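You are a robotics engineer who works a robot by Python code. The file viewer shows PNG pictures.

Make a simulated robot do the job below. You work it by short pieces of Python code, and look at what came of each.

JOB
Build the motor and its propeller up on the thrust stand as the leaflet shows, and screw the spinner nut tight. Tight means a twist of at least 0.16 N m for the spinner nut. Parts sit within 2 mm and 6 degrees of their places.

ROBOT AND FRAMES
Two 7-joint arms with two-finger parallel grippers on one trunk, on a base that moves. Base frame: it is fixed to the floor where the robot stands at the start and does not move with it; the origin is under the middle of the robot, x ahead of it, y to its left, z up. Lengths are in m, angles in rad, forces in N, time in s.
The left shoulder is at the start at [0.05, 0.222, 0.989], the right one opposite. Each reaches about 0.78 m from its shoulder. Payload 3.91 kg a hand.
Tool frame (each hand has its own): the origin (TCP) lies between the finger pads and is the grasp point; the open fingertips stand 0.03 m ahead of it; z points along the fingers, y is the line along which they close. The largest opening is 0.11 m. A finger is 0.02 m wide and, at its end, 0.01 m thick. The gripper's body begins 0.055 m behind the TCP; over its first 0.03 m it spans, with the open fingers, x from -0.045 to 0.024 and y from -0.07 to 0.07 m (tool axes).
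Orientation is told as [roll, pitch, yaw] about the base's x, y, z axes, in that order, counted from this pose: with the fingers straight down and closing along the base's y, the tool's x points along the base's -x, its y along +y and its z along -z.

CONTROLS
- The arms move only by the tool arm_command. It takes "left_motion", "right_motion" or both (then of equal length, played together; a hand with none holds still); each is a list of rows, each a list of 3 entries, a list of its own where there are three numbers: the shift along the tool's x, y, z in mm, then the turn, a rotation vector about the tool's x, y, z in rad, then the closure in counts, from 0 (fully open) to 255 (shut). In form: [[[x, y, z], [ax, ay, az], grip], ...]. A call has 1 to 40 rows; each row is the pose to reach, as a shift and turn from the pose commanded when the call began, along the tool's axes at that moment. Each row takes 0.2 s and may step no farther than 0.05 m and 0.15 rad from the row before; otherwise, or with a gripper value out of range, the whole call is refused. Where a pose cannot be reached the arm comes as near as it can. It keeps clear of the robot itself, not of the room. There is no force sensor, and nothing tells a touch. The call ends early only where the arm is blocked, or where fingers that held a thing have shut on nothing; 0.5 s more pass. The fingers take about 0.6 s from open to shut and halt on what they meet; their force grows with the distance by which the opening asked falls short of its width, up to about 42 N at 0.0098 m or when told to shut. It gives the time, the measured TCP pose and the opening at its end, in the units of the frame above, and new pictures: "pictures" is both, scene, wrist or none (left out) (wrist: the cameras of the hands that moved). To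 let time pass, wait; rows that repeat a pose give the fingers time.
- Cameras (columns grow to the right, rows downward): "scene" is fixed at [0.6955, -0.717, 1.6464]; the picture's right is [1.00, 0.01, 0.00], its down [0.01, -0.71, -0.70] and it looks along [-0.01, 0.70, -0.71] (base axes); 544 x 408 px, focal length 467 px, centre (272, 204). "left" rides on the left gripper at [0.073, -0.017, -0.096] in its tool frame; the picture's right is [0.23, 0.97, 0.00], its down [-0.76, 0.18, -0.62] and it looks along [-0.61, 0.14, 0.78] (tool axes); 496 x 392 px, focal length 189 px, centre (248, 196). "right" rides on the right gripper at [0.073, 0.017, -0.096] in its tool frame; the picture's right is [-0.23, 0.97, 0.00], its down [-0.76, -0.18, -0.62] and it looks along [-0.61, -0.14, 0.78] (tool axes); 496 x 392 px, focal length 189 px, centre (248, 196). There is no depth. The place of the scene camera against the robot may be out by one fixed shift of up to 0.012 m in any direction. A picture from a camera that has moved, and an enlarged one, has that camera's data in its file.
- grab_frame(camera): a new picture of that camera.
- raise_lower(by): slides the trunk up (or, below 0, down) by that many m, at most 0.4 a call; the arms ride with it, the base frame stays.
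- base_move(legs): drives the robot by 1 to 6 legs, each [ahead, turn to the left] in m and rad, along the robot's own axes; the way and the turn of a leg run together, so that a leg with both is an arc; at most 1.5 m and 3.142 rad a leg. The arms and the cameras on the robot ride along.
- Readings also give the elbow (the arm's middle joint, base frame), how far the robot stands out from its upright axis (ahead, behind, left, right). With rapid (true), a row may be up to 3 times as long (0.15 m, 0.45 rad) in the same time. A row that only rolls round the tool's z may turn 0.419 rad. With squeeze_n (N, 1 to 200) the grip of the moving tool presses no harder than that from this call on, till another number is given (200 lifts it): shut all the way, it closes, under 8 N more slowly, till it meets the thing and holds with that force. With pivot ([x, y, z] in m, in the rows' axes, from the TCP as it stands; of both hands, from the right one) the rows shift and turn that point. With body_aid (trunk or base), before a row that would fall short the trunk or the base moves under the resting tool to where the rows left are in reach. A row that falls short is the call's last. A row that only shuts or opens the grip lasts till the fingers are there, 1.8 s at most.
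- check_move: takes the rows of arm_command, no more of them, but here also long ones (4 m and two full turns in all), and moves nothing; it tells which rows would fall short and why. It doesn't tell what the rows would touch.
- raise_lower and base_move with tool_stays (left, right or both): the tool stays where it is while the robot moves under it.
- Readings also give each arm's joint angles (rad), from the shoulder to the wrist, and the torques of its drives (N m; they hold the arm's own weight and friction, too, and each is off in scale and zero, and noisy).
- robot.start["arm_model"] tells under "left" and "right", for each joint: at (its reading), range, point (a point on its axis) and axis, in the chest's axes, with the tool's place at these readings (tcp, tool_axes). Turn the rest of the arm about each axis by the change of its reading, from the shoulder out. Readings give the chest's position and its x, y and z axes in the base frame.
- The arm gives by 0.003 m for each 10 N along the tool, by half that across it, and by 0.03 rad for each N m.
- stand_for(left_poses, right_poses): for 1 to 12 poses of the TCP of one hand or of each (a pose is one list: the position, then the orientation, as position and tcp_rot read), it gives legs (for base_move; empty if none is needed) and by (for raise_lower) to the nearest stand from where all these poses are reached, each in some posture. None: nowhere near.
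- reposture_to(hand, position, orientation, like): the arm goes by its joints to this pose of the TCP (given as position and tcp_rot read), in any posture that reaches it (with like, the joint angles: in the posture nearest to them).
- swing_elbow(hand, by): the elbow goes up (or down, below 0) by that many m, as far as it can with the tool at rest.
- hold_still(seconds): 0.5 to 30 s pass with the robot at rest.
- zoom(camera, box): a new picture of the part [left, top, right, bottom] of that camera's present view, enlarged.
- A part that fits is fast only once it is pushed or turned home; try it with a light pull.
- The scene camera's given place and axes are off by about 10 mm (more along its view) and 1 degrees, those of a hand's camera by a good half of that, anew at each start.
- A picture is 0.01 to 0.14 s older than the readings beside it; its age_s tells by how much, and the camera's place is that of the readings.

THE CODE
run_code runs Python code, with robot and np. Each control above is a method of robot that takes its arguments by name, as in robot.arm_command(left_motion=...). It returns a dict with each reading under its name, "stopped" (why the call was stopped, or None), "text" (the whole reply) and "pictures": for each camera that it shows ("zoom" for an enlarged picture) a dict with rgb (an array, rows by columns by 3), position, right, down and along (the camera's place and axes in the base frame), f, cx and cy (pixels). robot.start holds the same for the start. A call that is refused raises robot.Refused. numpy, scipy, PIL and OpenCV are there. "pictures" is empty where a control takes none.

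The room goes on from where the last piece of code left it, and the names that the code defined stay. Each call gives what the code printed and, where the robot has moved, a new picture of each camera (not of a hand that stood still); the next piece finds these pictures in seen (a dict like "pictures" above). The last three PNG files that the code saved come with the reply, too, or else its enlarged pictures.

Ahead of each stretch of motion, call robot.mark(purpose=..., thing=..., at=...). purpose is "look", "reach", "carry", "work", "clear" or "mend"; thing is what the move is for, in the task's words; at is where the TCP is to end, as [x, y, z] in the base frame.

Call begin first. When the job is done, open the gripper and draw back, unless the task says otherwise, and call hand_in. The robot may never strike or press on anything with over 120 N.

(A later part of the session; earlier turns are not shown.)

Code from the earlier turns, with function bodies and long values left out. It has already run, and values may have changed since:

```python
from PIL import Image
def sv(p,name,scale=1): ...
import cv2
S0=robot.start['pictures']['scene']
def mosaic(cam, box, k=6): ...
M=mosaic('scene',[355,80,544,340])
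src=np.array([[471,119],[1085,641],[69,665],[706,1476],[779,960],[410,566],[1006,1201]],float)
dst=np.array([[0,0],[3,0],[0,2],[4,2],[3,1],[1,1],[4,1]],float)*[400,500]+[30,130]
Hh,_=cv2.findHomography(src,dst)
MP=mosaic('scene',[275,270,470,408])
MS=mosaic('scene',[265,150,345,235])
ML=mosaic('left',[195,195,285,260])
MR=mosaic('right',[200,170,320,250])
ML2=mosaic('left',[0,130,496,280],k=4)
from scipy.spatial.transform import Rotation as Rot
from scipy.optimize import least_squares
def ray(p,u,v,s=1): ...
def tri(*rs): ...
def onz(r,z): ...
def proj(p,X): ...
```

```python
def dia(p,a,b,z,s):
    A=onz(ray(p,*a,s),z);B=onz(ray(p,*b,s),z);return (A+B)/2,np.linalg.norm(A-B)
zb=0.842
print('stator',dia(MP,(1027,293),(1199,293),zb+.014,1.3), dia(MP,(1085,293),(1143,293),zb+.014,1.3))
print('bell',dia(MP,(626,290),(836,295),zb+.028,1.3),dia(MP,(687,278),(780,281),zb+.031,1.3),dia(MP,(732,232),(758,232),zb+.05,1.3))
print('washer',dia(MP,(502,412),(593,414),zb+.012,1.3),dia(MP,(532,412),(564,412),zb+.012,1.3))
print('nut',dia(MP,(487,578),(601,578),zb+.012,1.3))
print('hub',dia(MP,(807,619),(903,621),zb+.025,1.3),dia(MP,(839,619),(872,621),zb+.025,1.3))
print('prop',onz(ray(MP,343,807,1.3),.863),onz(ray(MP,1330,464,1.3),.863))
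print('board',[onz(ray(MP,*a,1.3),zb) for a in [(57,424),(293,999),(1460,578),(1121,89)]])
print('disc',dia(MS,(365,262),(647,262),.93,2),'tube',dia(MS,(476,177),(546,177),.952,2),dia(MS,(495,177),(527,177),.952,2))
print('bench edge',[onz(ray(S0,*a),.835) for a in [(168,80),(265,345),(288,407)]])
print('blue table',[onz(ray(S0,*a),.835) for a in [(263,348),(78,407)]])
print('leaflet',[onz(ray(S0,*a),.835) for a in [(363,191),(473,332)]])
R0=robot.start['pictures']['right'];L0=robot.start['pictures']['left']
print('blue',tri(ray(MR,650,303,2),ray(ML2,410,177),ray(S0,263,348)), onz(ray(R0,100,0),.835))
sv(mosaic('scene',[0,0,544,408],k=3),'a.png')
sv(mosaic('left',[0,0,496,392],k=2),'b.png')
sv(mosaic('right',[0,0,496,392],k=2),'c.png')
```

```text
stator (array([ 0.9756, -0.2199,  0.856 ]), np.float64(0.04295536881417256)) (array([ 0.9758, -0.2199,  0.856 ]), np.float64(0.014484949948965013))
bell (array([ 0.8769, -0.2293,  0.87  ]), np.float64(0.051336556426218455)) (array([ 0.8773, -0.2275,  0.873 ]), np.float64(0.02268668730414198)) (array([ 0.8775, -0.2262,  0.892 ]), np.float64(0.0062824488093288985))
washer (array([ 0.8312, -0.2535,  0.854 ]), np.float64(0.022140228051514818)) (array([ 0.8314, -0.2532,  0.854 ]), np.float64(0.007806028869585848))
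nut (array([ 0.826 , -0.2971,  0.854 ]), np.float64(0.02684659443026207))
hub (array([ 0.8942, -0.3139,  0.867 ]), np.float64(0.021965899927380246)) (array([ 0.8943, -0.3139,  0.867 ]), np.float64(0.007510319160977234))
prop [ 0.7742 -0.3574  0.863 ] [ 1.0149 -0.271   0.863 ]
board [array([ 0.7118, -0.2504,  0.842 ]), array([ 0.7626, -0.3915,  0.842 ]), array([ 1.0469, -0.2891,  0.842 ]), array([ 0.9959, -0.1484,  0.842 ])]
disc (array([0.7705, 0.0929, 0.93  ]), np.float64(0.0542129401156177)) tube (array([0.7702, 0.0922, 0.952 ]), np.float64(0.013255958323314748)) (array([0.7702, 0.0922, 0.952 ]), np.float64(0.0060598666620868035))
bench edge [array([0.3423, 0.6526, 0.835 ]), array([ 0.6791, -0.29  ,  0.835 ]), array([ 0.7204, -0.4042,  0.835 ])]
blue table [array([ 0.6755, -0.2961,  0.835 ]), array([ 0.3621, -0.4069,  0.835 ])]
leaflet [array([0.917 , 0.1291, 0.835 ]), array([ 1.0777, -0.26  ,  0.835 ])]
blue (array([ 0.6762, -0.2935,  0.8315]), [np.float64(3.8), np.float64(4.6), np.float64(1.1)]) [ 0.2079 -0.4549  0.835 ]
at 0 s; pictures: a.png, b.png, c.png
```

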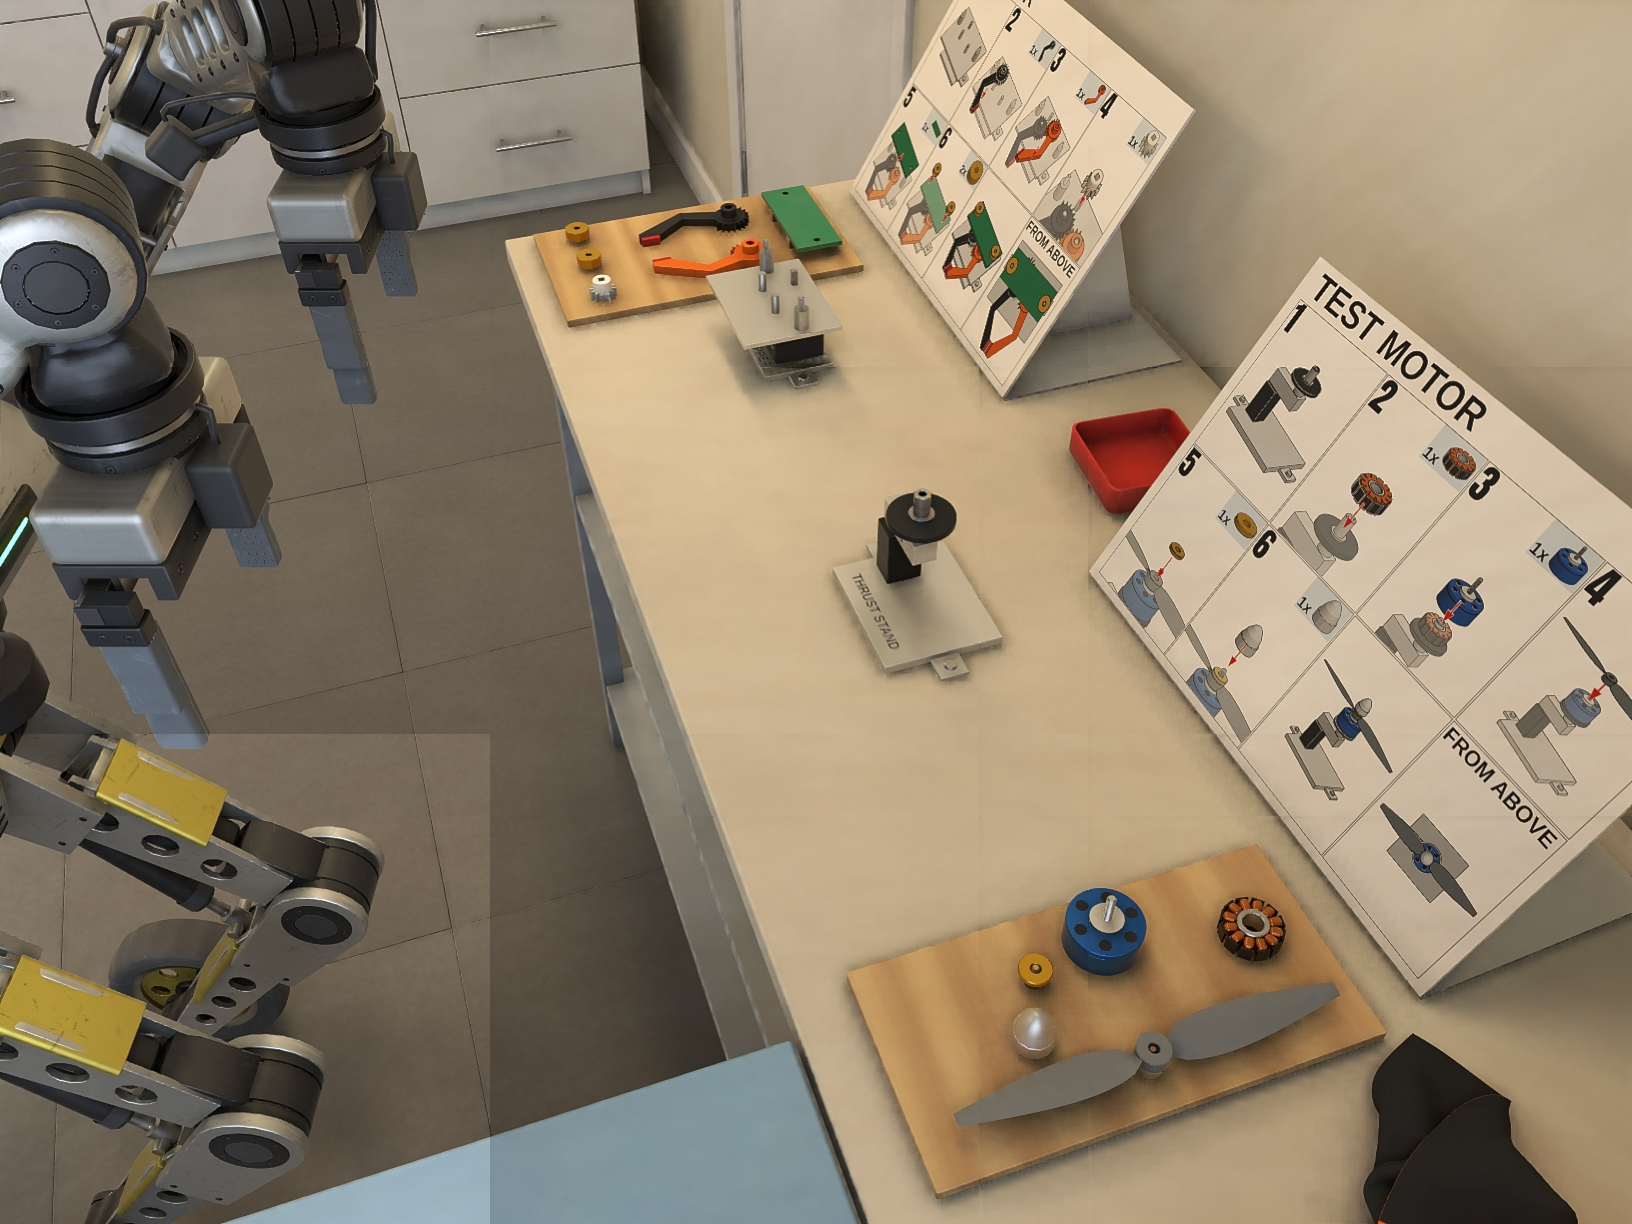

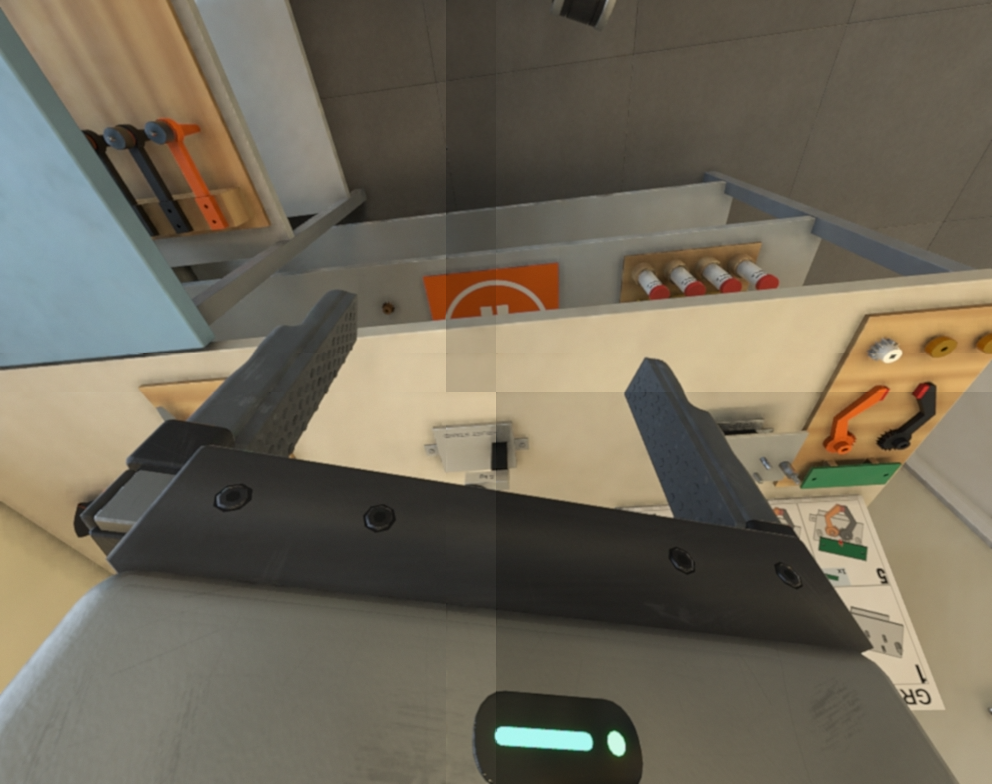

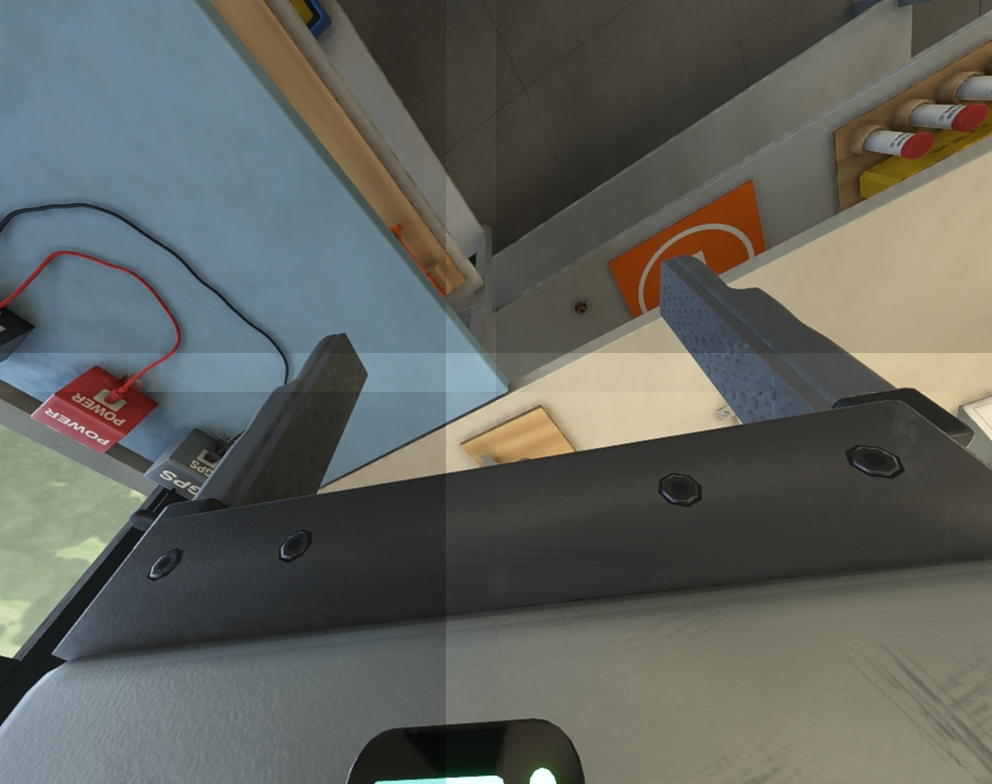

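```python
HB=np.radians(19.7)
U=np.array([np.cos(HB),np.sin(HB),0]);V=np.array([-np.sin(HB),np.cos(HB),0]);Z=np.array([0,0,1.])
RD=np.diag([-1.,1,-1])
def Rof(rpy): return Rot.from_euler('xyz',rpy).as_matrix()@RD
def rpyof(R): return Rot.from_matrix(R@RD).as_euler('xyz')
rp=[[0.9756,-0.22,0.875,0,0,HB],[0.9756,-0.22,0.95,0,0,HB],[0.877,-0.229,0.88,0,0,HB],[0.894,-0.314,0.885,0,0,HB],[0.831,-0.2535,0.878,0,0,0.8],[0.7705,0.093,0.965,0,0,HB],[0.7705,0.093,1.05,0,0,HB],[0.7705,0.093,1.0,0,0,HB+1.57]]
lp=[[0.755,0.087,0.95,0,-1.3,HB]]
for r_,l_ in [(rp,lp),(rp[2:],lp)]:
    try:
        r=robot.stand_for(right_poses=r_,left_poses=l_);print(r['text'])
    except Exception as e: print(e)
# knee places (right knee hub, left knee hub) assuming symmetry
for yy in [0.1,0.13,0.16,0.2]:
    o,d=ray(S0,258/3,1150/3); print('right knee',o+d*(-yy-o[1])/d[1]); o,d=ray(S0,315/3,920/3); print('  left knee inner',o+d*(yy-0.1-o[1])/d[1])
print('wheel',onz(ray(L0,290,8),0.08))
print('shelf',tri(ray(L0,812/2,218/2),ray(S0,578/3,497/3)),tri(ray(L0,727/2,182/2),ray(S0,608/3,687/3)))
```

```text
legs: None
by: None
legs: [[0.225, 0.0], [0.0, 0.524]]
by: 0.1
right knee [ 0.1132 -0.1     0.2212]
  left knee inner [0.2176 0.     0.5003]
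right knee [ 0.1415 -0.13    0.2905]
  left knee inner [0.1976 0.03   0.4523]
right knee [ 0.1698 -0.16    0.3598]
  left knee inner [0.1776 0.06   0.4044]
right knee [ 0.2076 -0.2     0.4522]
  left knee inner [0.151  0.1    0.3404]
wheel [0.1626 0.1764 0.08  ]
shelf (array([0.3766, 0.6872, 0.442 ]), [np.float64(8.0), np.float64(8.0)]) (array([0.3736, 0.7079, 0.0415]), [np.float64(9.2), np.float64(9.2)])
at 0 s; pictures: scene
```

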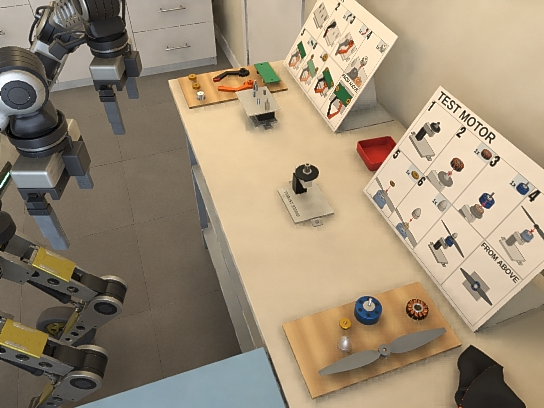

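```python
AM=robot.start['arm_model']
def fk(hand,q,all_=False):
    m=AM[hand]; R=np.eye(3); t=np.zeros(3); pts=[]
    for i in range(7):
        a=np.array(m['axis'][i]);a=a/np.linalg.norm(a);p=np.array(m['point'][i])
        pts.append(R@p+t)
        th=q[i]-m['at'][i]
        K=np.array([[0,-a[2],a[1]],[a[2],0,-a[0]],[-a[1],a[0],0]])
        Ri=np.eye(3)+np.sin(th)*K+(1-np.cos(th))*K@K
        t=R@(p-Ri@p)+t; R=R@Ri
    P=R@np.array(m['tcp'])+t; RR=R@np.array(m['tool_axes']).T
    return (P,RR,pts) if all_ else (P,RR)
def ik(hand,P,R,q0,w=0.003):
    rg=np.array(AM[hand]['range'])
    q0=np.clip(q0,rg[:,0]+1e-3,rg[:,1]-1e-3)
    def f(q):
        p,r=fk(hand,q)
        return np.r_[p-P,0.3*Rot.from_matrix(r@R.T).as_rotvec(),w*(q-q0)]
    s=least_squares(f,q0,bounds=(rg[:,0],rg[:,1]))
    return s.x,np.linalg.norm(s.fun[:6])
def tochest(P,R,b):
    Rb=Rot.from_euler('z',b[2]).as_matrix()
    return Rb.T@(np.array(P)-[b[0],b[1],b[3]]),Rb.T@R
qR0=np.array(robot.start['right_joint angles']);qL0=np.array(robot.start['left_joint angles'])
for e in [0.035,0.3,0.5,0.8,1.11,1.5,2,2.5]:
    q=qR0.copy();q[3]=e;pts=fk('right',q,True)[2];print(e,np.linalg.norm(pts[5]-pts[1]))
for pit in [0,-0.2,-0.35,-0.5]:
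    r2=[list(x) for x in rp]; r2[0][4]=pit;r2[1][4]=pit
    print(pit,robot.stand_for(right_poses=r2,left_poses=lp)['text'],robot.stand_for(right_poses=r2)['text'],robot.stand_for(right_poses=r2[:2])['text'])
```

```text
0.035 0.5861903615404294
0.3 0.5849902335206741
0.5 0.5772878802384658
0.8 0.5549621774235026
1.11 0.5188117063503712
1.5 0.45580702037124426
2 0.35018219191424593
2.5 0.2228374143489307
0 legs: None
by: None legs: [[0.0, -0.321], [0.2372, 0.0], [0.0, 1.368]]
by: 0.1 legs: [[0.0, -0.321], [0.2372, 0.0], [0.0, 1.368]]
by: 0.1
-0.2 legs: None
by: None legs: [[0.0, -0.321], [0.2372, 0.0], [0.0, 1.368]]
by: 0.1 legs: [[0.0, -0.321], [0.2372, 0.0], [0.0, 1.368]]
by: 0.1
-0.35 legs: [[0.225, 0.0], [0.0, 0.524]]
by: 0.1 legs: [[0.0, -0.321], [0.2372, 0.0], [0.0, 1.368]]
by: 0.1 legs: [[0.0, -0.321], [0.2372, 0.0], [0.0, 1.368]]
by: 0.1
-0.5 legs: [[0.225, 0.0], [0.0, 0.524]]
by: 0.1 legs: [[0.0, -0.321], [0.2372, 0.0], [0.0, 1.368]]
by: 0.1 legs: [[0.0, -0.321], [0.2372, 0.0], [0.0, 1.368]]
by: 0.1
at 0 s; pictures: scene
```

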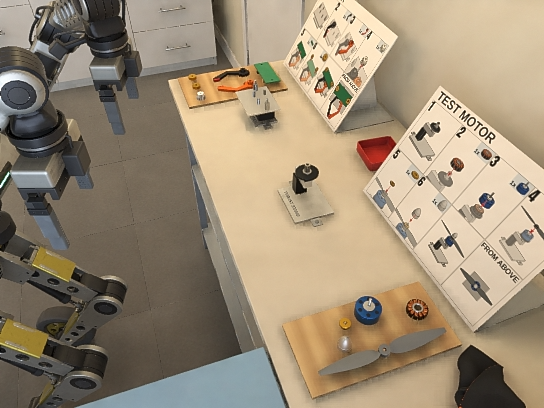

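```python
def pathik(hand,q,poses,b,n=12):
    out=[]
    for ps in poses:
        P1,R1=tochest(ps[:3],Rof(ps[3:]),b); P0,R0_=fk(hand,q)
        rv=Rot.from_matrix(R1@R0_.T).as_rotvec()
        for s in np.linspace(0,1,n+1)[1:]:
            q,e=ik(hand,P0+(P1-P0)*s,Rot.from_rotvec(rv*s).as_matrix()@R0_,q)
        pts=fk(hand,q,True)[2]
        el=Rot.from_euler('z',b[2]).as_matrix()@pts[3]+[b[0],b[1],b[3]]
        print(hand,np.round(ps,2),np.round(q,2),'err %.4f'%e,'elbow',np.round(el,2))
    return q
for b in [(0.28,0,0.5,0.989),(0.28,0,0.5,1.11)]:
    print(b)
    pathik('right',qR0,[rp[1],rp[0],rp[6],rp[5],rp[2],rp[3],rp[7],rp[4]],b)
    pathik('left',qL0,[[0.66,0.055,0.99,0,-1.2,HB],[0.755,0.087,0.955,0,-1.2,HB]],b)
```

```text
(0.28, 0, 0.5, 0.989)
right [ 0.98 -0.22  0.95  0.    0.    0.34] [ 1.94  1.02 -1.65  0.96 -1.57  1.84 -3.  ] err 0.0314 elbow [ 0.69 -0.31  1.05]
right [ 0.98 -0.22  0.88  0.    0.    0.34] [ 1.77  1.06 -1.63  1.01 -1.57  1.7  -3.  ] err 0.0227 elbow [ 0.69 -0.31  1.02]
right [0.77 0.09 1.05 0.   0.   0.34] [ 2.05  0.47 -1.48  1.25 -1.24  1.99 -2.12] err 0.0000 elbow [ 0.7  -0.16  1.12]
right [0.77 0.09 0.96 0.   0.   0.34] [ 1.91  0.57 -1.53  1.47 -1.3   1.82 -2.05] err 0.0000 elbow [ 0.72 -0.18  1.08]
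right [ 0.88 -0.23  0.88  0.    0.    0.34] [ 1.82  1.35 -1.61  1.49 -1.53  1.78 -2.84] err 0.0000 elbow [ 0.64 -0.38  1.01]
right [ 0.89 -0.31  0.88  0.    0.    0.34] [ 2.03  1.44 -1.82  1.39 -1.57  1.78 -3.  ] err 0.0217 elbow [ 0.62 -0.4   1.01]
right [0.77 0.09 1.   0.   0.   1.91] [ 1.74  0.54 -1.15  1.78 -1.36  2.01 -3.  ] err 0.1153 elbow [ 0.72 -0.17  1.04]
right [ 0.83 -0.25  0.88  0.    0.    0.8 ] [ 1.05  1.48 -0.75  1.84 -1.57  1.88 -3.  ] err 0.0496 elbow [ 0.61 -0.41  0.98]
left [ 0.66  0.06  0.99  0.   -1.2   0.34] [ 2.75 -0.31 -1.91  1.95  1.32 -1.16  2.26] err 0.0000 elbow [0.37 0.18 1.24]
left [ 0.76  0.09  0.96  0.   -1.2   0.34] [ 2.51 -0.39 -2.15  1.69  1.15 -1.02  2.21] err 0.0000 elbow [0.43 0.19 1.2 ]
(0.28, 0, 0.5, 1.11)
right [ 0.98 -0.22  0.95  0.    0.    0.34] [ 1.67  1.08 -1.63  1.03 -1.57  1.6  -3.  ] err 0.0201 elbow [ 0.69 -0.32  1.12]
right [ 0.98 -0.22  0.88  0.    0.    0.34] [ 1.5   1.07 -1.62  1.02 -1.57  1.44 -3.  ] err 0.0200 elbow [ 0.69 -0.32  1.1 ]
right [0.77 0.09 1.05 0.   0.   0.34] [ 1.81  0.6  -1.49  1.53 -1.38  1.79 -2.02] err 0.0000 elbow [ 0.72 -0.18  1.17]
right [0.77 0.09 0.96 0.   0.   0.34] [ 1.67  0.63 -1.56  1.62 -1.49  1.64 -2.  ] err 0.0000 elbow [ 0.73 -0.19  1.13]
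right [ 0.88 -0.23  0.88  0.    0.    0.34] [ 1.52  1.37 -1.65  1.52 -1.57  1.45 -2.84] err 0.0000 elbow [ 0.64 -0.39  1.1 ]
right [ 0.89 -0.31  0.88  0.    0.    0.34] [ 1.63  1.46 -1.76  1.41 -1.57  1.44 -3.  ] err 0.0187 elbow [ 0.62 -0.4   1.11]
right [0.77 0.09 1.   0.   0.   1.91] [ 1.59  0.59 -1.34  1.92 -1.57  1.83 -3.  ] err 0.1100 elbow [ 0.73 -0.18  1.12]
right [ 0.83 -0.25  0.88  0.    0.    0.8 ] [ 2.37  1.49 -2.57  1.86 -1.65  1.38 -3.  ] err 0.0452 elbow [ 0.6  -0.41  1.12]
left [ 0.66  0.06  0.99  0.   -1.2   0.34] [ 2.16 -0.4  -1.98  1.96  0.89 -1.57  2.39] err 0.0001 elbow [0.48 0.21 1.25]
left [ 0.76  0.09  0.96  0.   -1.2   0.34] [ 2.02 -0.4  -2.19  1.65  0.76 -1.31  2.29] err 0.0000 elbow [0.5  0.22 1.22]
at 0 s; pictures: none, as the robot has not moved
```

```python
from scipy.spatial.transform import Slerp
from scipy.ndimage import gaussian_filter1d
cmd={}; grip={'left':0,'right':0}; last=robot.start
def meas(h,r=None):
    r=r or last
    return np.array(r[h+'_position']),Rof(r[h+'_tcp_rot'])
def sync(h): cmd[h]=meas(h)
sync('left');sync('right')
def g_of(w): return float(np.clip(255*(1-w/0.11),0,255))
def dense(start,wps,blend=0.02):
    Ps=[start[0]]+[np.array(w[0],float) for w in wps]; Rs=[start[1]]+[w[1] for w in wps]
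    L=[0]
    for i in range(1,len(Ps)):
        L.append(L[-1]+max(np.linalg.norm(Ps[i]-Ps[i-1]),Rot.from_matrix(Rs[i]@Rs[i-1].T).magnitude()/3,1e-5))
    s=np.linspace(0,L[-1],401)
    P=np.stack([np.interp(s,L,np.array(Ps)[:,k]) for k in range(3)],1)
    Q=Slerp(L,Rot.from_matrix(Rs))(np.clip(s,0,L[-1])).as_quat()
    for i in range(1,len(Q)):
        if Q[i]@Q[i-1]<0: Q[i]*=-1
    X=np.c_[P,Q]
    if len(wps)>1 and blend>0:
        sg=min(blend/L[-1]*400,60)
        Xp=np.r_[2*X[0]-X[:0:-1],X,2*X[-1]-X[-2::-1]]
        X=gaussian_filter1d(Xp,sg,axis=0)[400:801]
    return X,L[-1]
def nrows(L,step): return int(np.ceil(L/step))+ (2 if L>2*step else 1)
def plan(h,wps,g=None,step=0.044,n=None,blend=0.02,gspan=(0,1)):
    X,L=dense(cmd[h],wps,blend)
    n=n or nrows(L,step)
    w=np.minimum(np.minimum(np.arange(1,n+1),np.arange(n,0,-1))/3,1); s=np.cumsum(w)/w.sum()
    P0,R0_=cmd[h]; rows=[]; g0=grip[h]; g=g0 if g is None else g
    for i,si in enumerate(s):
        x=np.array([np.interp(si*400,np.arange(401),X[:,k]) for k in range(7)])
        R=Rot.from_quat(x[3:]).as_matrix()
        a=np.clip(((i+1)/n-gspan[0])/(gspan[1]-gspan[0]),0,1)
        rows.append([(1000*R0_.T@(x[:3]-P0)).tolist(),Rot.from_matrix(R0_.T@R).as_rotvec().tolist(),int(round(g0+(g-g0)*a))])
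    return rows
def show(r,hs):
    print('t',r['clock'],'stopped',r['stopped'])
    for h in hs:
        P,R=meas(h,r)
        print(h,P,np.array(r[h+'_tcp_rot']),'gap',r[h+'_finger_gap'],'err mm',np.round(1000*(P-cmd[h][0]),1),'\n  q',r[h+'_joint angles'],'tau',r[h+'_joint torques'],'elbow',r[h+'_elbow'])
def run(right=None,left=None,quiet=False,**kw):
    global last
    a={}
    if right: a['right_motion']=right
    if left: a['left_motion']=left
    r=robot.arm_command(**a,**kw); last=r
    hs=[]
    for h,rows in (('right',right),('left',left)):
        if rows:
            P0,R0_=cmd[h]; cmd[h]=(P0+R0_@np.array(rows[-1][0])/1000,R0_@Rot.from_rotvec(rows[-1][1]).as_matrix()); grip[h]=rows[-1][2]; hs.append(h)
    if not quiet or r['stopped']: show(r,hs)
    if r['stopped']:
        print(r['text'])
        for h in hs: sync(h)
    return r
def Ry(yaw,pitch=0): return Rof([0,pitch,yaw])
def hyp(h,poses,b):
    rows=[];P0,R0_=cmd[h]
    for P,R in poses:
        P,R=tochest(P,R,b);P=P+[0,0,0.989]
        rows.append([(1000*R0_.T@(P-P0)).tolist(),Rot.from_matrix(R0_.T@R).as_rotvec().tolist(),0])
    try: print(h,robot.check_move(**{h+'_motion':rows})['text'])
    except Exception as e: print(e)
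AX=np.array([0.7705,0.093,0.945])
def lpose(yaw,dist,pitch=-1.40,dz=0):
    R=Ry(yaw,pitch); return AX-R[:,2]*dist+[0,0,dz],R
for b in [(0.283,-0.063,0.48,1.09),(0.283,-0.063,0.58,1.09),(0.283,-0.063,0.58,0.989)]:
    print(b)
    RP=[([0.9756,-0.22,0.97],Ry(0.1)),([0.9756,-0.22,0.875],Ry(0.1)),([0.9,-0.1,1.03],Ry(0.1)),([0.7705,0.093,1.03],Ry(0.1)),([0.7705,0.093,0.965],Ry(0.1)),([0.894,-0.314,0.95],Ry(HB)),([0.894,-0.314,0.885],Ry(HB)),([0.7705,0.093,1.04],Ry(HB-1.57)),([0.7705,0.093,1.04],Ry(1.0))]
    LP=[lpose(-0.5,0.17),lpose(-0.09,0.09),lpose(-0.09,0.02)]
    hyp('right',RP,b);hyp('left',LP,b)
    pathik('right',qR0,[np.r_[P,rpyof(R)] for P,R in RP],b,6)
    pathik('left',qL0,[np.r_[P,rpyof(R)] for P,R in LP],b)
```

```text
(0.283, -0.063, 0.48, 1.09)
right every row is in reach
left every row is in reach
right [ 0.98 -0.22  0.97  0.    0.    0.1 ] [ 2.09  0.72 -2.55  0.85 -0.87  1.42 -2.88] err 0.0000 elbow [ 0.7  -0.31  1.19]
right [ 0.98 -0.22  0.88  0.    0.    0.1 ] [ 1.92  0.74 -2.54  0.88 -0.87  1.22 -2.87] err 0.0000 elbow [ 0.71 -0.31  1.15]
right [ 0.9  -0.1   1.03  0.    0.    0.1 ] [ 2.31  0.58 -2.51  1.2  -0.84  1.42 -2.5 ] err 0.0000 elbow [ 0.68 -0.28  1.25]
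right [0.77 0.09 1.03 0.   0.   0.1 ] [ 2.3   0.17 -2.35  1.29 -0.68  1.32 -2.06] err 0.0000 elbow [ 0.65 -0.16  1.28]
right [0.77 0.09 0.96 0.   0.   0.1 ] [ 2.21  0.17 -2.4   1.37 -0.74  1.17 -2.02] err 0.0000 elbow [ 0.67 -0.16  1.25]
right [ 0.89 -0.31  0.95  0.    0.    0.34] [ 2.43  1.21 -2.57  1.4  -1.27  1.46 -2.97] err 0.0000 elbow [ 0.64 -0.44  1.17]
right [ 0.89 -0.31  0.88  0.    0.    0.34] [ 2.27  1.22 -2.57  1.42 -1.29  1.29 -2.96] err 0.0000 elbow [ 0.64 -0.44  1.15]
right [ 0.77  0.09  1.04  0.    0.   -1.23] [ 2.31  0.17 -2.34  1.27 -0.68  1.35 -0.74] err 0.0000 elbow [ 0.65 -0.16  1.28]
right [0.77 0.09 1.04 0.   0.   1.  ] [ 2.12  0.3  -2.    1.27 -1.    1.51 -2.81] err 0.0000 elbow [ 0.68 -0.18  1.24]
left [ 0.62  0.17  0.97  0.   -1.4  -0.5 ] [ 1.25  1.07 -1.56  2.32 -0.01 -0.29  1.32] err 0.0001 elbow [0.24 0.45 1.04]
left [ 0.68  0.1   0.96  0.   -1.4  -0.09] [ 1.1   0.51 -1.51  2.24 -0.19 -1.16  1.37] err 0.0000 elbow [0.38 0.38 0.97]
left [ 0.75  0.09  0.95  0.   -1.4  -0.09] [ 1.13  0.37 -1.5   1.96 -0.17 -1.01  1.38] err 0.0000 elbow [0.41 0.36 0.97]
(0.283, -0.063, 0.58, 1.09)
right every row is in reach
left every row is in reach
right [ 0.98 -0.22  0.97  0.    0.    0.1 ] [ 2.21  0.91 -2.56  1.   -1.01  1.43 -2.81] err 0.0000 elbow [ 0.71 -0.32  1.19]
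right [ 0.98 -0.22  0.88  0.    0.    0.1 ] [ 2.02  0.93 -2.56  1.03 -1.    1.22 -2.81] err 0.0000 elbow [ 0.72 -0.32  1.15]
right [ 0.9  -0.1   1.03  0.    0.    0.1 ] [ 2.39  0.78 -2.5   1.32 -0.97  1.46 -2.42] err 0.0000 elbow [ 0.69 -0.3   1.24]
right [0.77 0.09 1.03 0.   0.   0.1 ] [ 2.32  0.34 -2.32  1.42 -0.79  1.33 -1.96] err 0.0000 elbow [ 0.68 -0.17  1.27]
right [0.77 0.09 0.96 0.   0.   0.1 ] [ 2.23  0.34 -2.37  1.5  -0.86  1.18 -1.92] err 0.0000 elbow [ 0.69 -0.17  1.25]
right [ 0.89 -0.31  0.95  0.    0.    0.34] [ 2.62  1.46 -2.56  1.48 -1.48  1.63 -2.93] err 0.0000 elbow [ 0.64 -0.45  1.12]
right [ 0.89 -0.31  0.88  0.    0.    0.34] [ 2.44  1.48 -2.57  1.49 -1.49  1.45 -2.93] err 0.0000 elbow [ 0.64 -0.45  1.11]
right [ 0.77  0.09  1.04  0.    0.   -1.23] [ 2.32  0.36 -2.29  1.41 -0.81  1.37 -0.62] err 0.0000 elbow [ 0.68 -0.18  1.27]
right [0.77 0.09 1.04 0.   0.   1.  ] [ 2.13  0.46 -1.96  1.41 -1.07  1.54 -2.72] err 0.0000 elbow [ 0.71 -0.19  1.23]
left [ 0.62  0.17  0.97  0.   -1.4  -0.5 ] [ 1.26  0.93 -1.56  2.24  0.14 -0.25  1.17] err 0.0000 elbow [0.23 0.44 1.03]
left [ 0.68  0.1   0.96  0.   -1.4  -0.09] [ 1.04  0.4  -1.46  2.17 -0.16 -1.08  1.27] err 0.0000 elbow [0.35 0.37 0.95]
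left [ 0.75  0.09  0.95  0.   -1.4  -0.09] [ 1.08  0.26 -1.45  1.87 -0.15 -0.93  1.28] err 0.0000 elbow [0.39 0.34 0.95]
(0.283, -0.063, 0.58, 0.989)
right every row is in reach
left every row is in reach
right [ 0.98 -0.22  0.97  0.    0.    0.1 ] [ 2.32  0.8  -2.57  0.79 -0.95  1.66 -2.9 ] err 0.0000 elbow [ 0.7  -0.3   1.12]
right [ 0.98 -0.22  0.88  0.    0.    0.1 ] [ 2.22  0.91 -2.57  0.99 -1.    1.44 -2.82] err 0.0000 elbow [ 0.71 -0.32  1.09]
right [ 0.9  -0.1   1.03  0.    0.    0.1 ] [ 2.47  0.66 -2.47  1.08 -0.88  1.7  -2.52] err 0.0000 elbow [ 0.68 -0.28  1.17]
right [0.77 0.09 1.03 0.   0.   0.1 ] [ 2.44  0.27 -2.31  1.19 -0.67  1.58 -2.06] err 0.0000 elbow [ 0.65 -0.17  1.2 ]
right [0.77 0.09 0.96 0.   0.   0.1 ] [ 2.38  0.31 -2.35  1.36 -0.72  1.4  -2.01] err 0.0000 elbow [ 0.66 -0.17  1.19]
right [ 0.89 -0.31  0.95  0.    0.    0.34] [ 2.78  1.3  -2.57  1.36 -1.36  1.82 -2.97] err 0.0000 elbow [ 0.64 -0.43  1.07]
right [ 0.89 -0.31  0.88  0.    0.    0.34] [ 2.69  1.42 -2.57  1.45 -1.45  1.71 -2.94] err 0.0000 elbow [ 0.64 -0.44  1.03]
right [ 0.77  0.09  1.04  0.    0.   -1.23] [ 2.46  0.25 -2.33  1.16 -0.63  1.6  -0.76] err 0.0000 elbow [ 0.64 -0.16  1.21]
right [0.77 0.09 1.04 0.   0.   1.  ] [ 2.28  0.36 -1.96  1.16 -0.93  1.75 -2.84] err 0.0000 elbow [ 0.68 -0.17  1.17]
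left [ 0.62  0.17  0.97  0.   -1.4  -0.5 ] [ 1.67  0.94 -1.61  2.28  0.65 -0.3   1.01] err 0.0000 elbow [0.24 0.45 1.01]
left [ 0.68  0.1   0.96  0.   -1.4  -0.09] [ 1.46  0.39 -1.46  2.23  0.19 -1.19  1.37] err 0.0000 elbow [0.39 0.38 0.96]
left [ 0.75  0.09  0.95  0.   -1.4  -0.09] [ 1.45  0.26 -1.48  1.94  0.17 -1.04  1.35] err 0.0000 elbow [0.42 0.36 0.95]
at 0 s; pictures: scene
```

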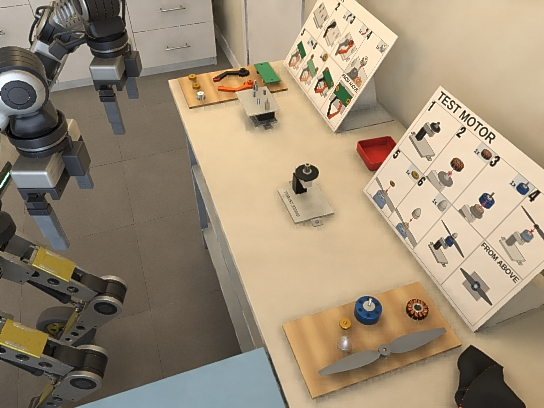

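```python
robot.mark(purpose='reach',thing='stator',at=[0.976,-0.22,0.875])
r=robot.raise_lower(by=0.1); print(r['stopped'])
r=robot.base_move(legs=[[0.08,-0.26],[0.21,0],[0,0.84]]); last=r; print(r['text'])
sync('left');sync('right')
```

```text
None
clock: 6.6
left_position: [0.5979, 0.1886, 1.2668]
left_tcp_rot: [-0.001, -0.001, 0.583]
left_finger_gap: 0.11
left_joint angles: [2.47, 0.11, -1.766, 0.944, 2.374, -2.012, 0.932]
left_joint torques: [10.6, 2.46, 1.72, -3.48, 0.07, -0.05, 0.06]
left_elbow: [0.3527, 0.2628, 1.3204]
right_position: [0.7497, -0.0566, 1.2865]
right_tcp_rot: [0.0, -0.001, 0.583]
right_finger_gap: 0.11
right_joint angles: [2.782, 0.466, -2.334, 1.112, -0.646, 2.011, -2.709]
right_joint torques: [9.19, -2.71, 1.81, -3.07, 0.1, -0.12, 0.09]
right_elbow: [0.605, -0.2634, 1.3391]
trunk travel left (down, up): [-0.331, 0.151]
robot x, y, heading: [0.2805, -0.0645, 0.586]
stands out: [0.449, 0.293, 0.304, 0.416]
chest position: [0.2842, -0.0654, 1.0891]
chest axes: [[0.8352, 0.55, 0.0], [-0.55, 0.8352, 0.0003], [0.0001, -0.0002, 1.0]]
at 7 s; pictures: scene, right, left
```

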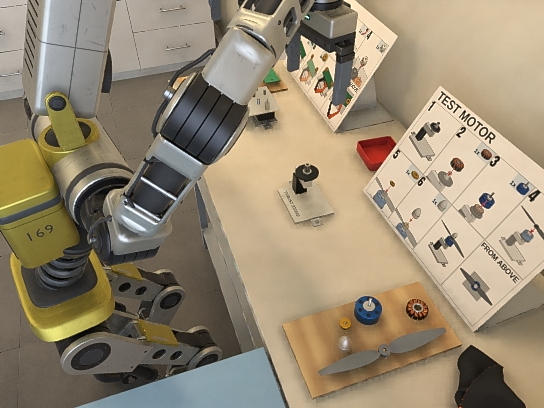

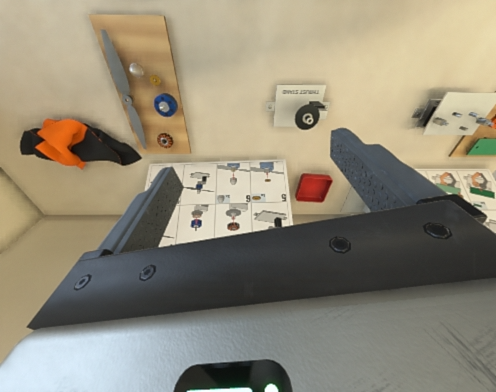

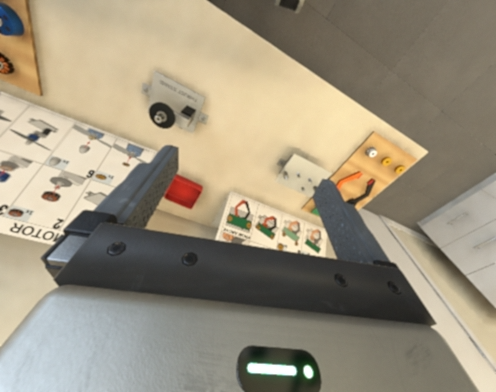

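```python
def shot(cam,box,name=None,k=6,scale=1):
    d=mosaic(cam,box,k); d['cam']=cam; d['s']=scale
    d['tcp']={h:meas(h) for h in ('left','right')}
    if name: sv(d,name,scale)
    return d
R1a=shot('right',[85,5,200,165],'a.png',scale=1.5)
R1b=shot('right',[260,75,340,135],'b.png',scale=2)
L1b=shot('left',[135,65,215,135],'c.png',scale=2)
for h,d in (('right',R1a),('left',L1b)):
    P,R=meas(h); print(R.T@(d['position']-P),R.T@d['right'],R.T@d['down'],R.T@d['along'])
    P,R=meas(h,robot.start);d=robot.start['pictures'][h]; print(R.T@(d['position']-P),R.T@d['right'],R.T@d['down'],R.T@d['along'])
```

```text
[ 0.071   0.0163 -0.0947] [-0.227   0.9739  0.0001] [-0.7622 -0.1776 -0.6226] [-0.6064 -0.1413  0.7825]
[ 0.0728  0.0174 -0.0958] [-0.2285  0.9735 -0.0023] [-0.7619 -0.1802 -0.6222] [-0.6062 -0.1405  0.7828]
[ 0.0743 -0.0172 -0.0959] [ 0.2261  0.9741 -0.0011] [-0.7615  0.1761 -0.6237] [-0.6074  0.1419  0.7817]
[ 0.0732 -0.0172 -0.0969] [ 0.2283  0.9736 -0.0007] [-0.7607  0.178  -0.6242] [-0.6075  0.143   0.7813]
at 7 s; pictures: a.png, b.png, c.png
```

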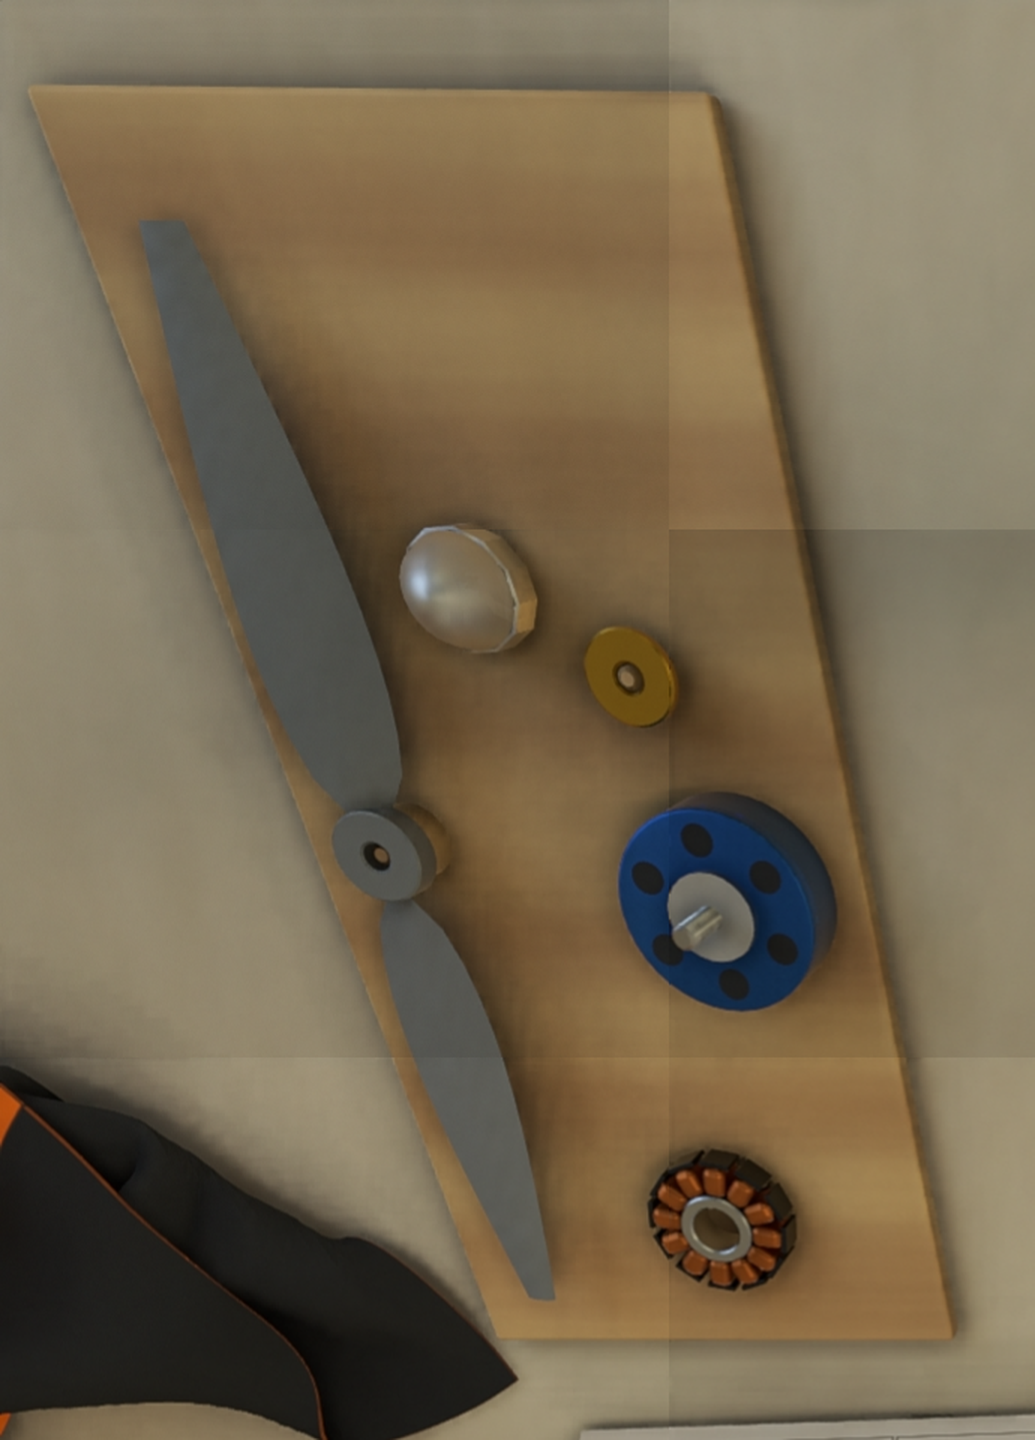

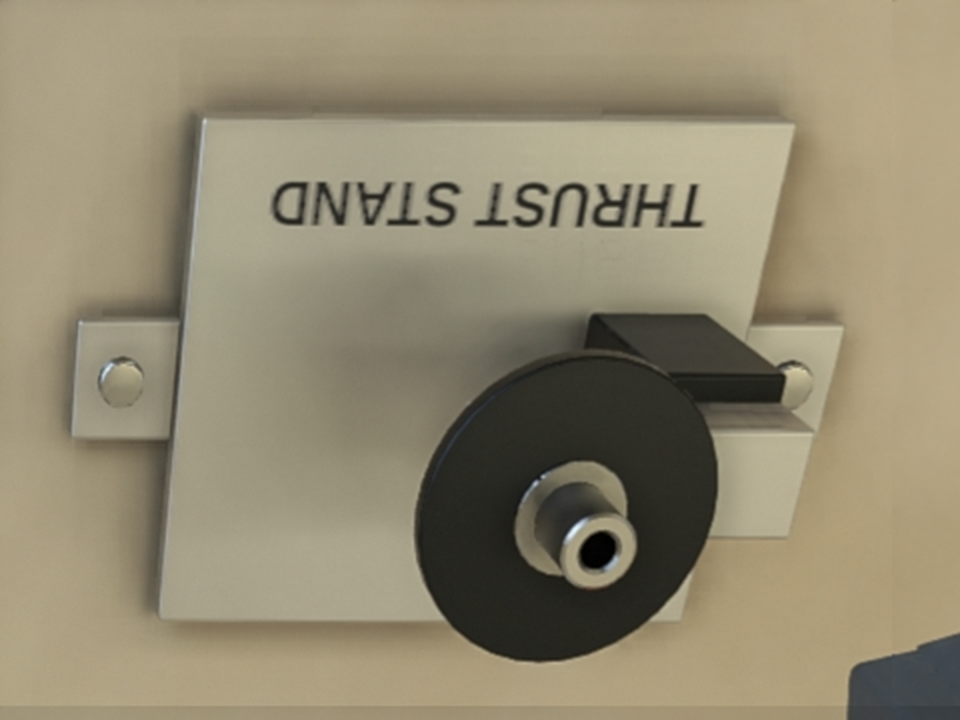

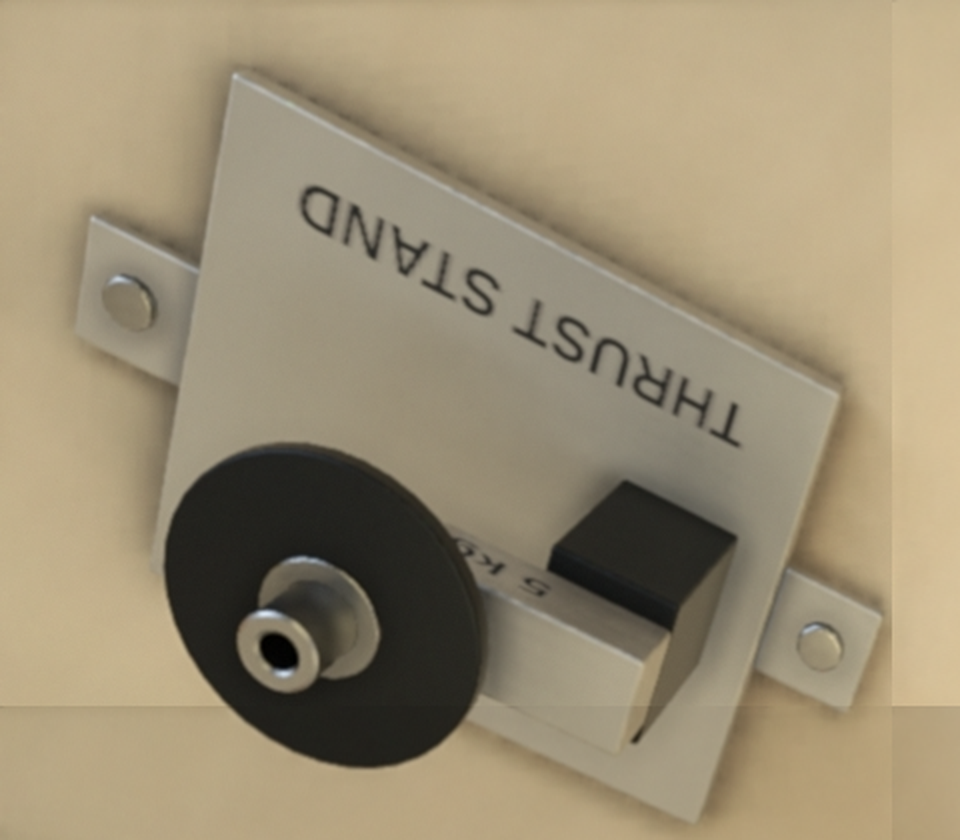

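```python
d=shot('right',[130,150,300,260]); Image.fromarray(d['rgb'][::-1,::-1]).save('a.png')
L1a=shot('left',[0,0,130,250]); Image.fromarray(L1a['rgb']).save('b.png')
S1=shot('scene',[270,0,380,125],'c.png',scale=1.5)
```

```text
at 7 s; pictures: a.png, b.png, c.png
```

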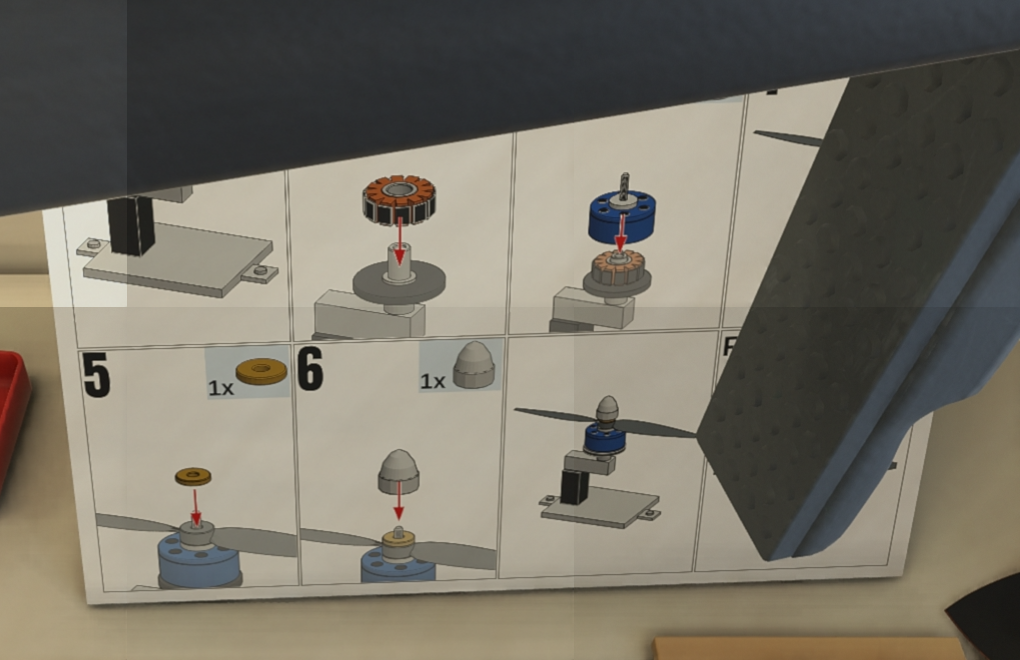

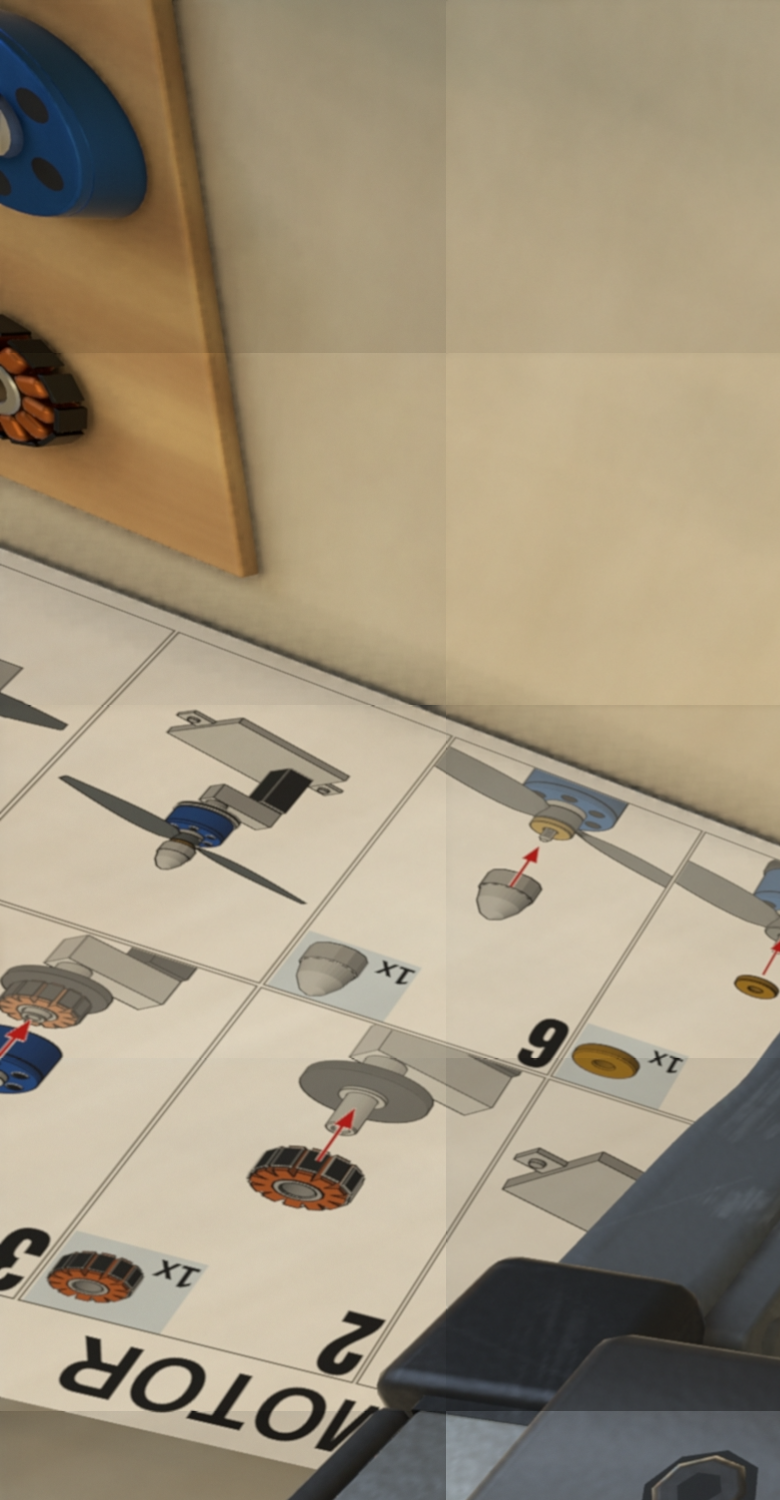

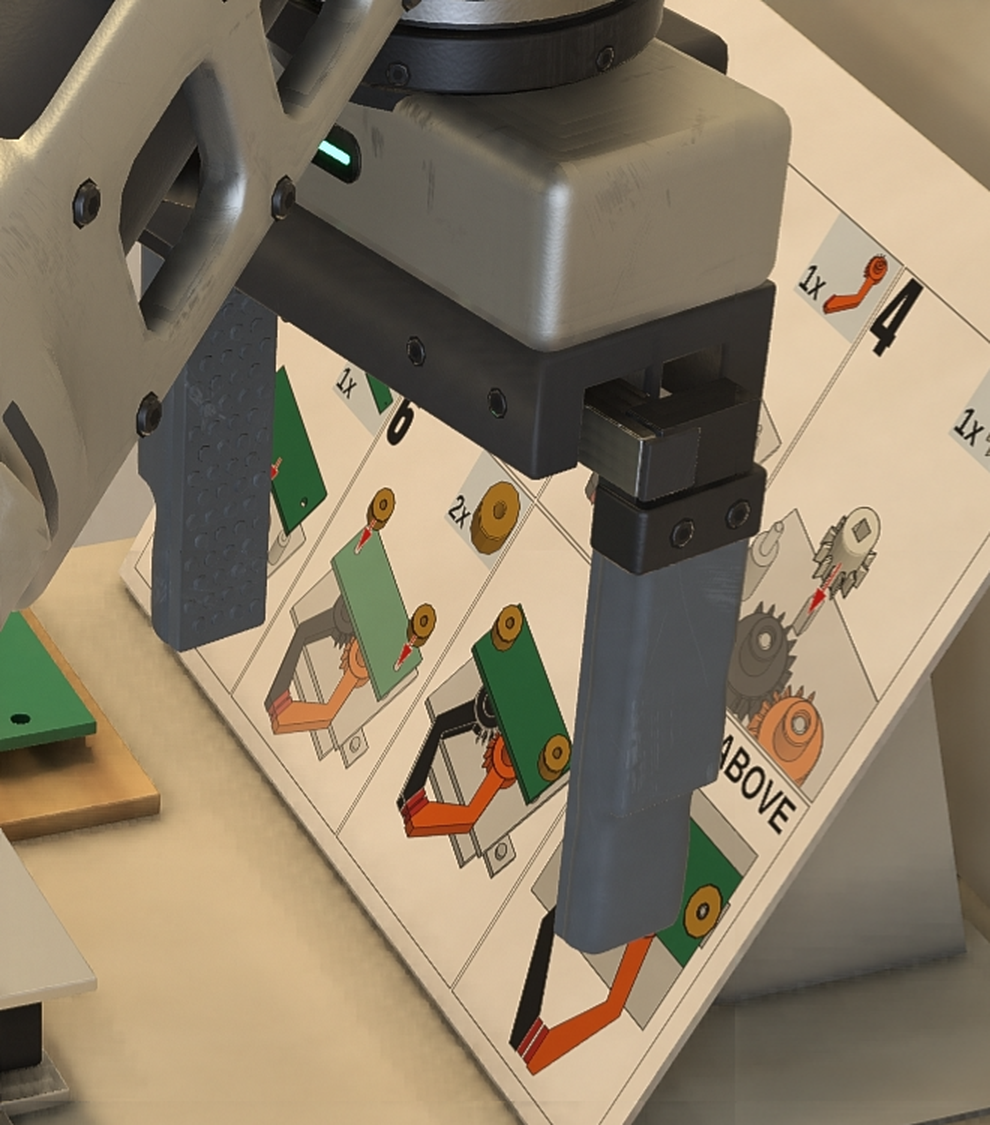

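```python
RF=shot('right',[120,115,400,260],'a.png',k=6)
LF=shot('left',[120,135,400,290],'b.png',k=6)
RL=d
```

```text
at 7 s; pictures: a.png, b.png
```

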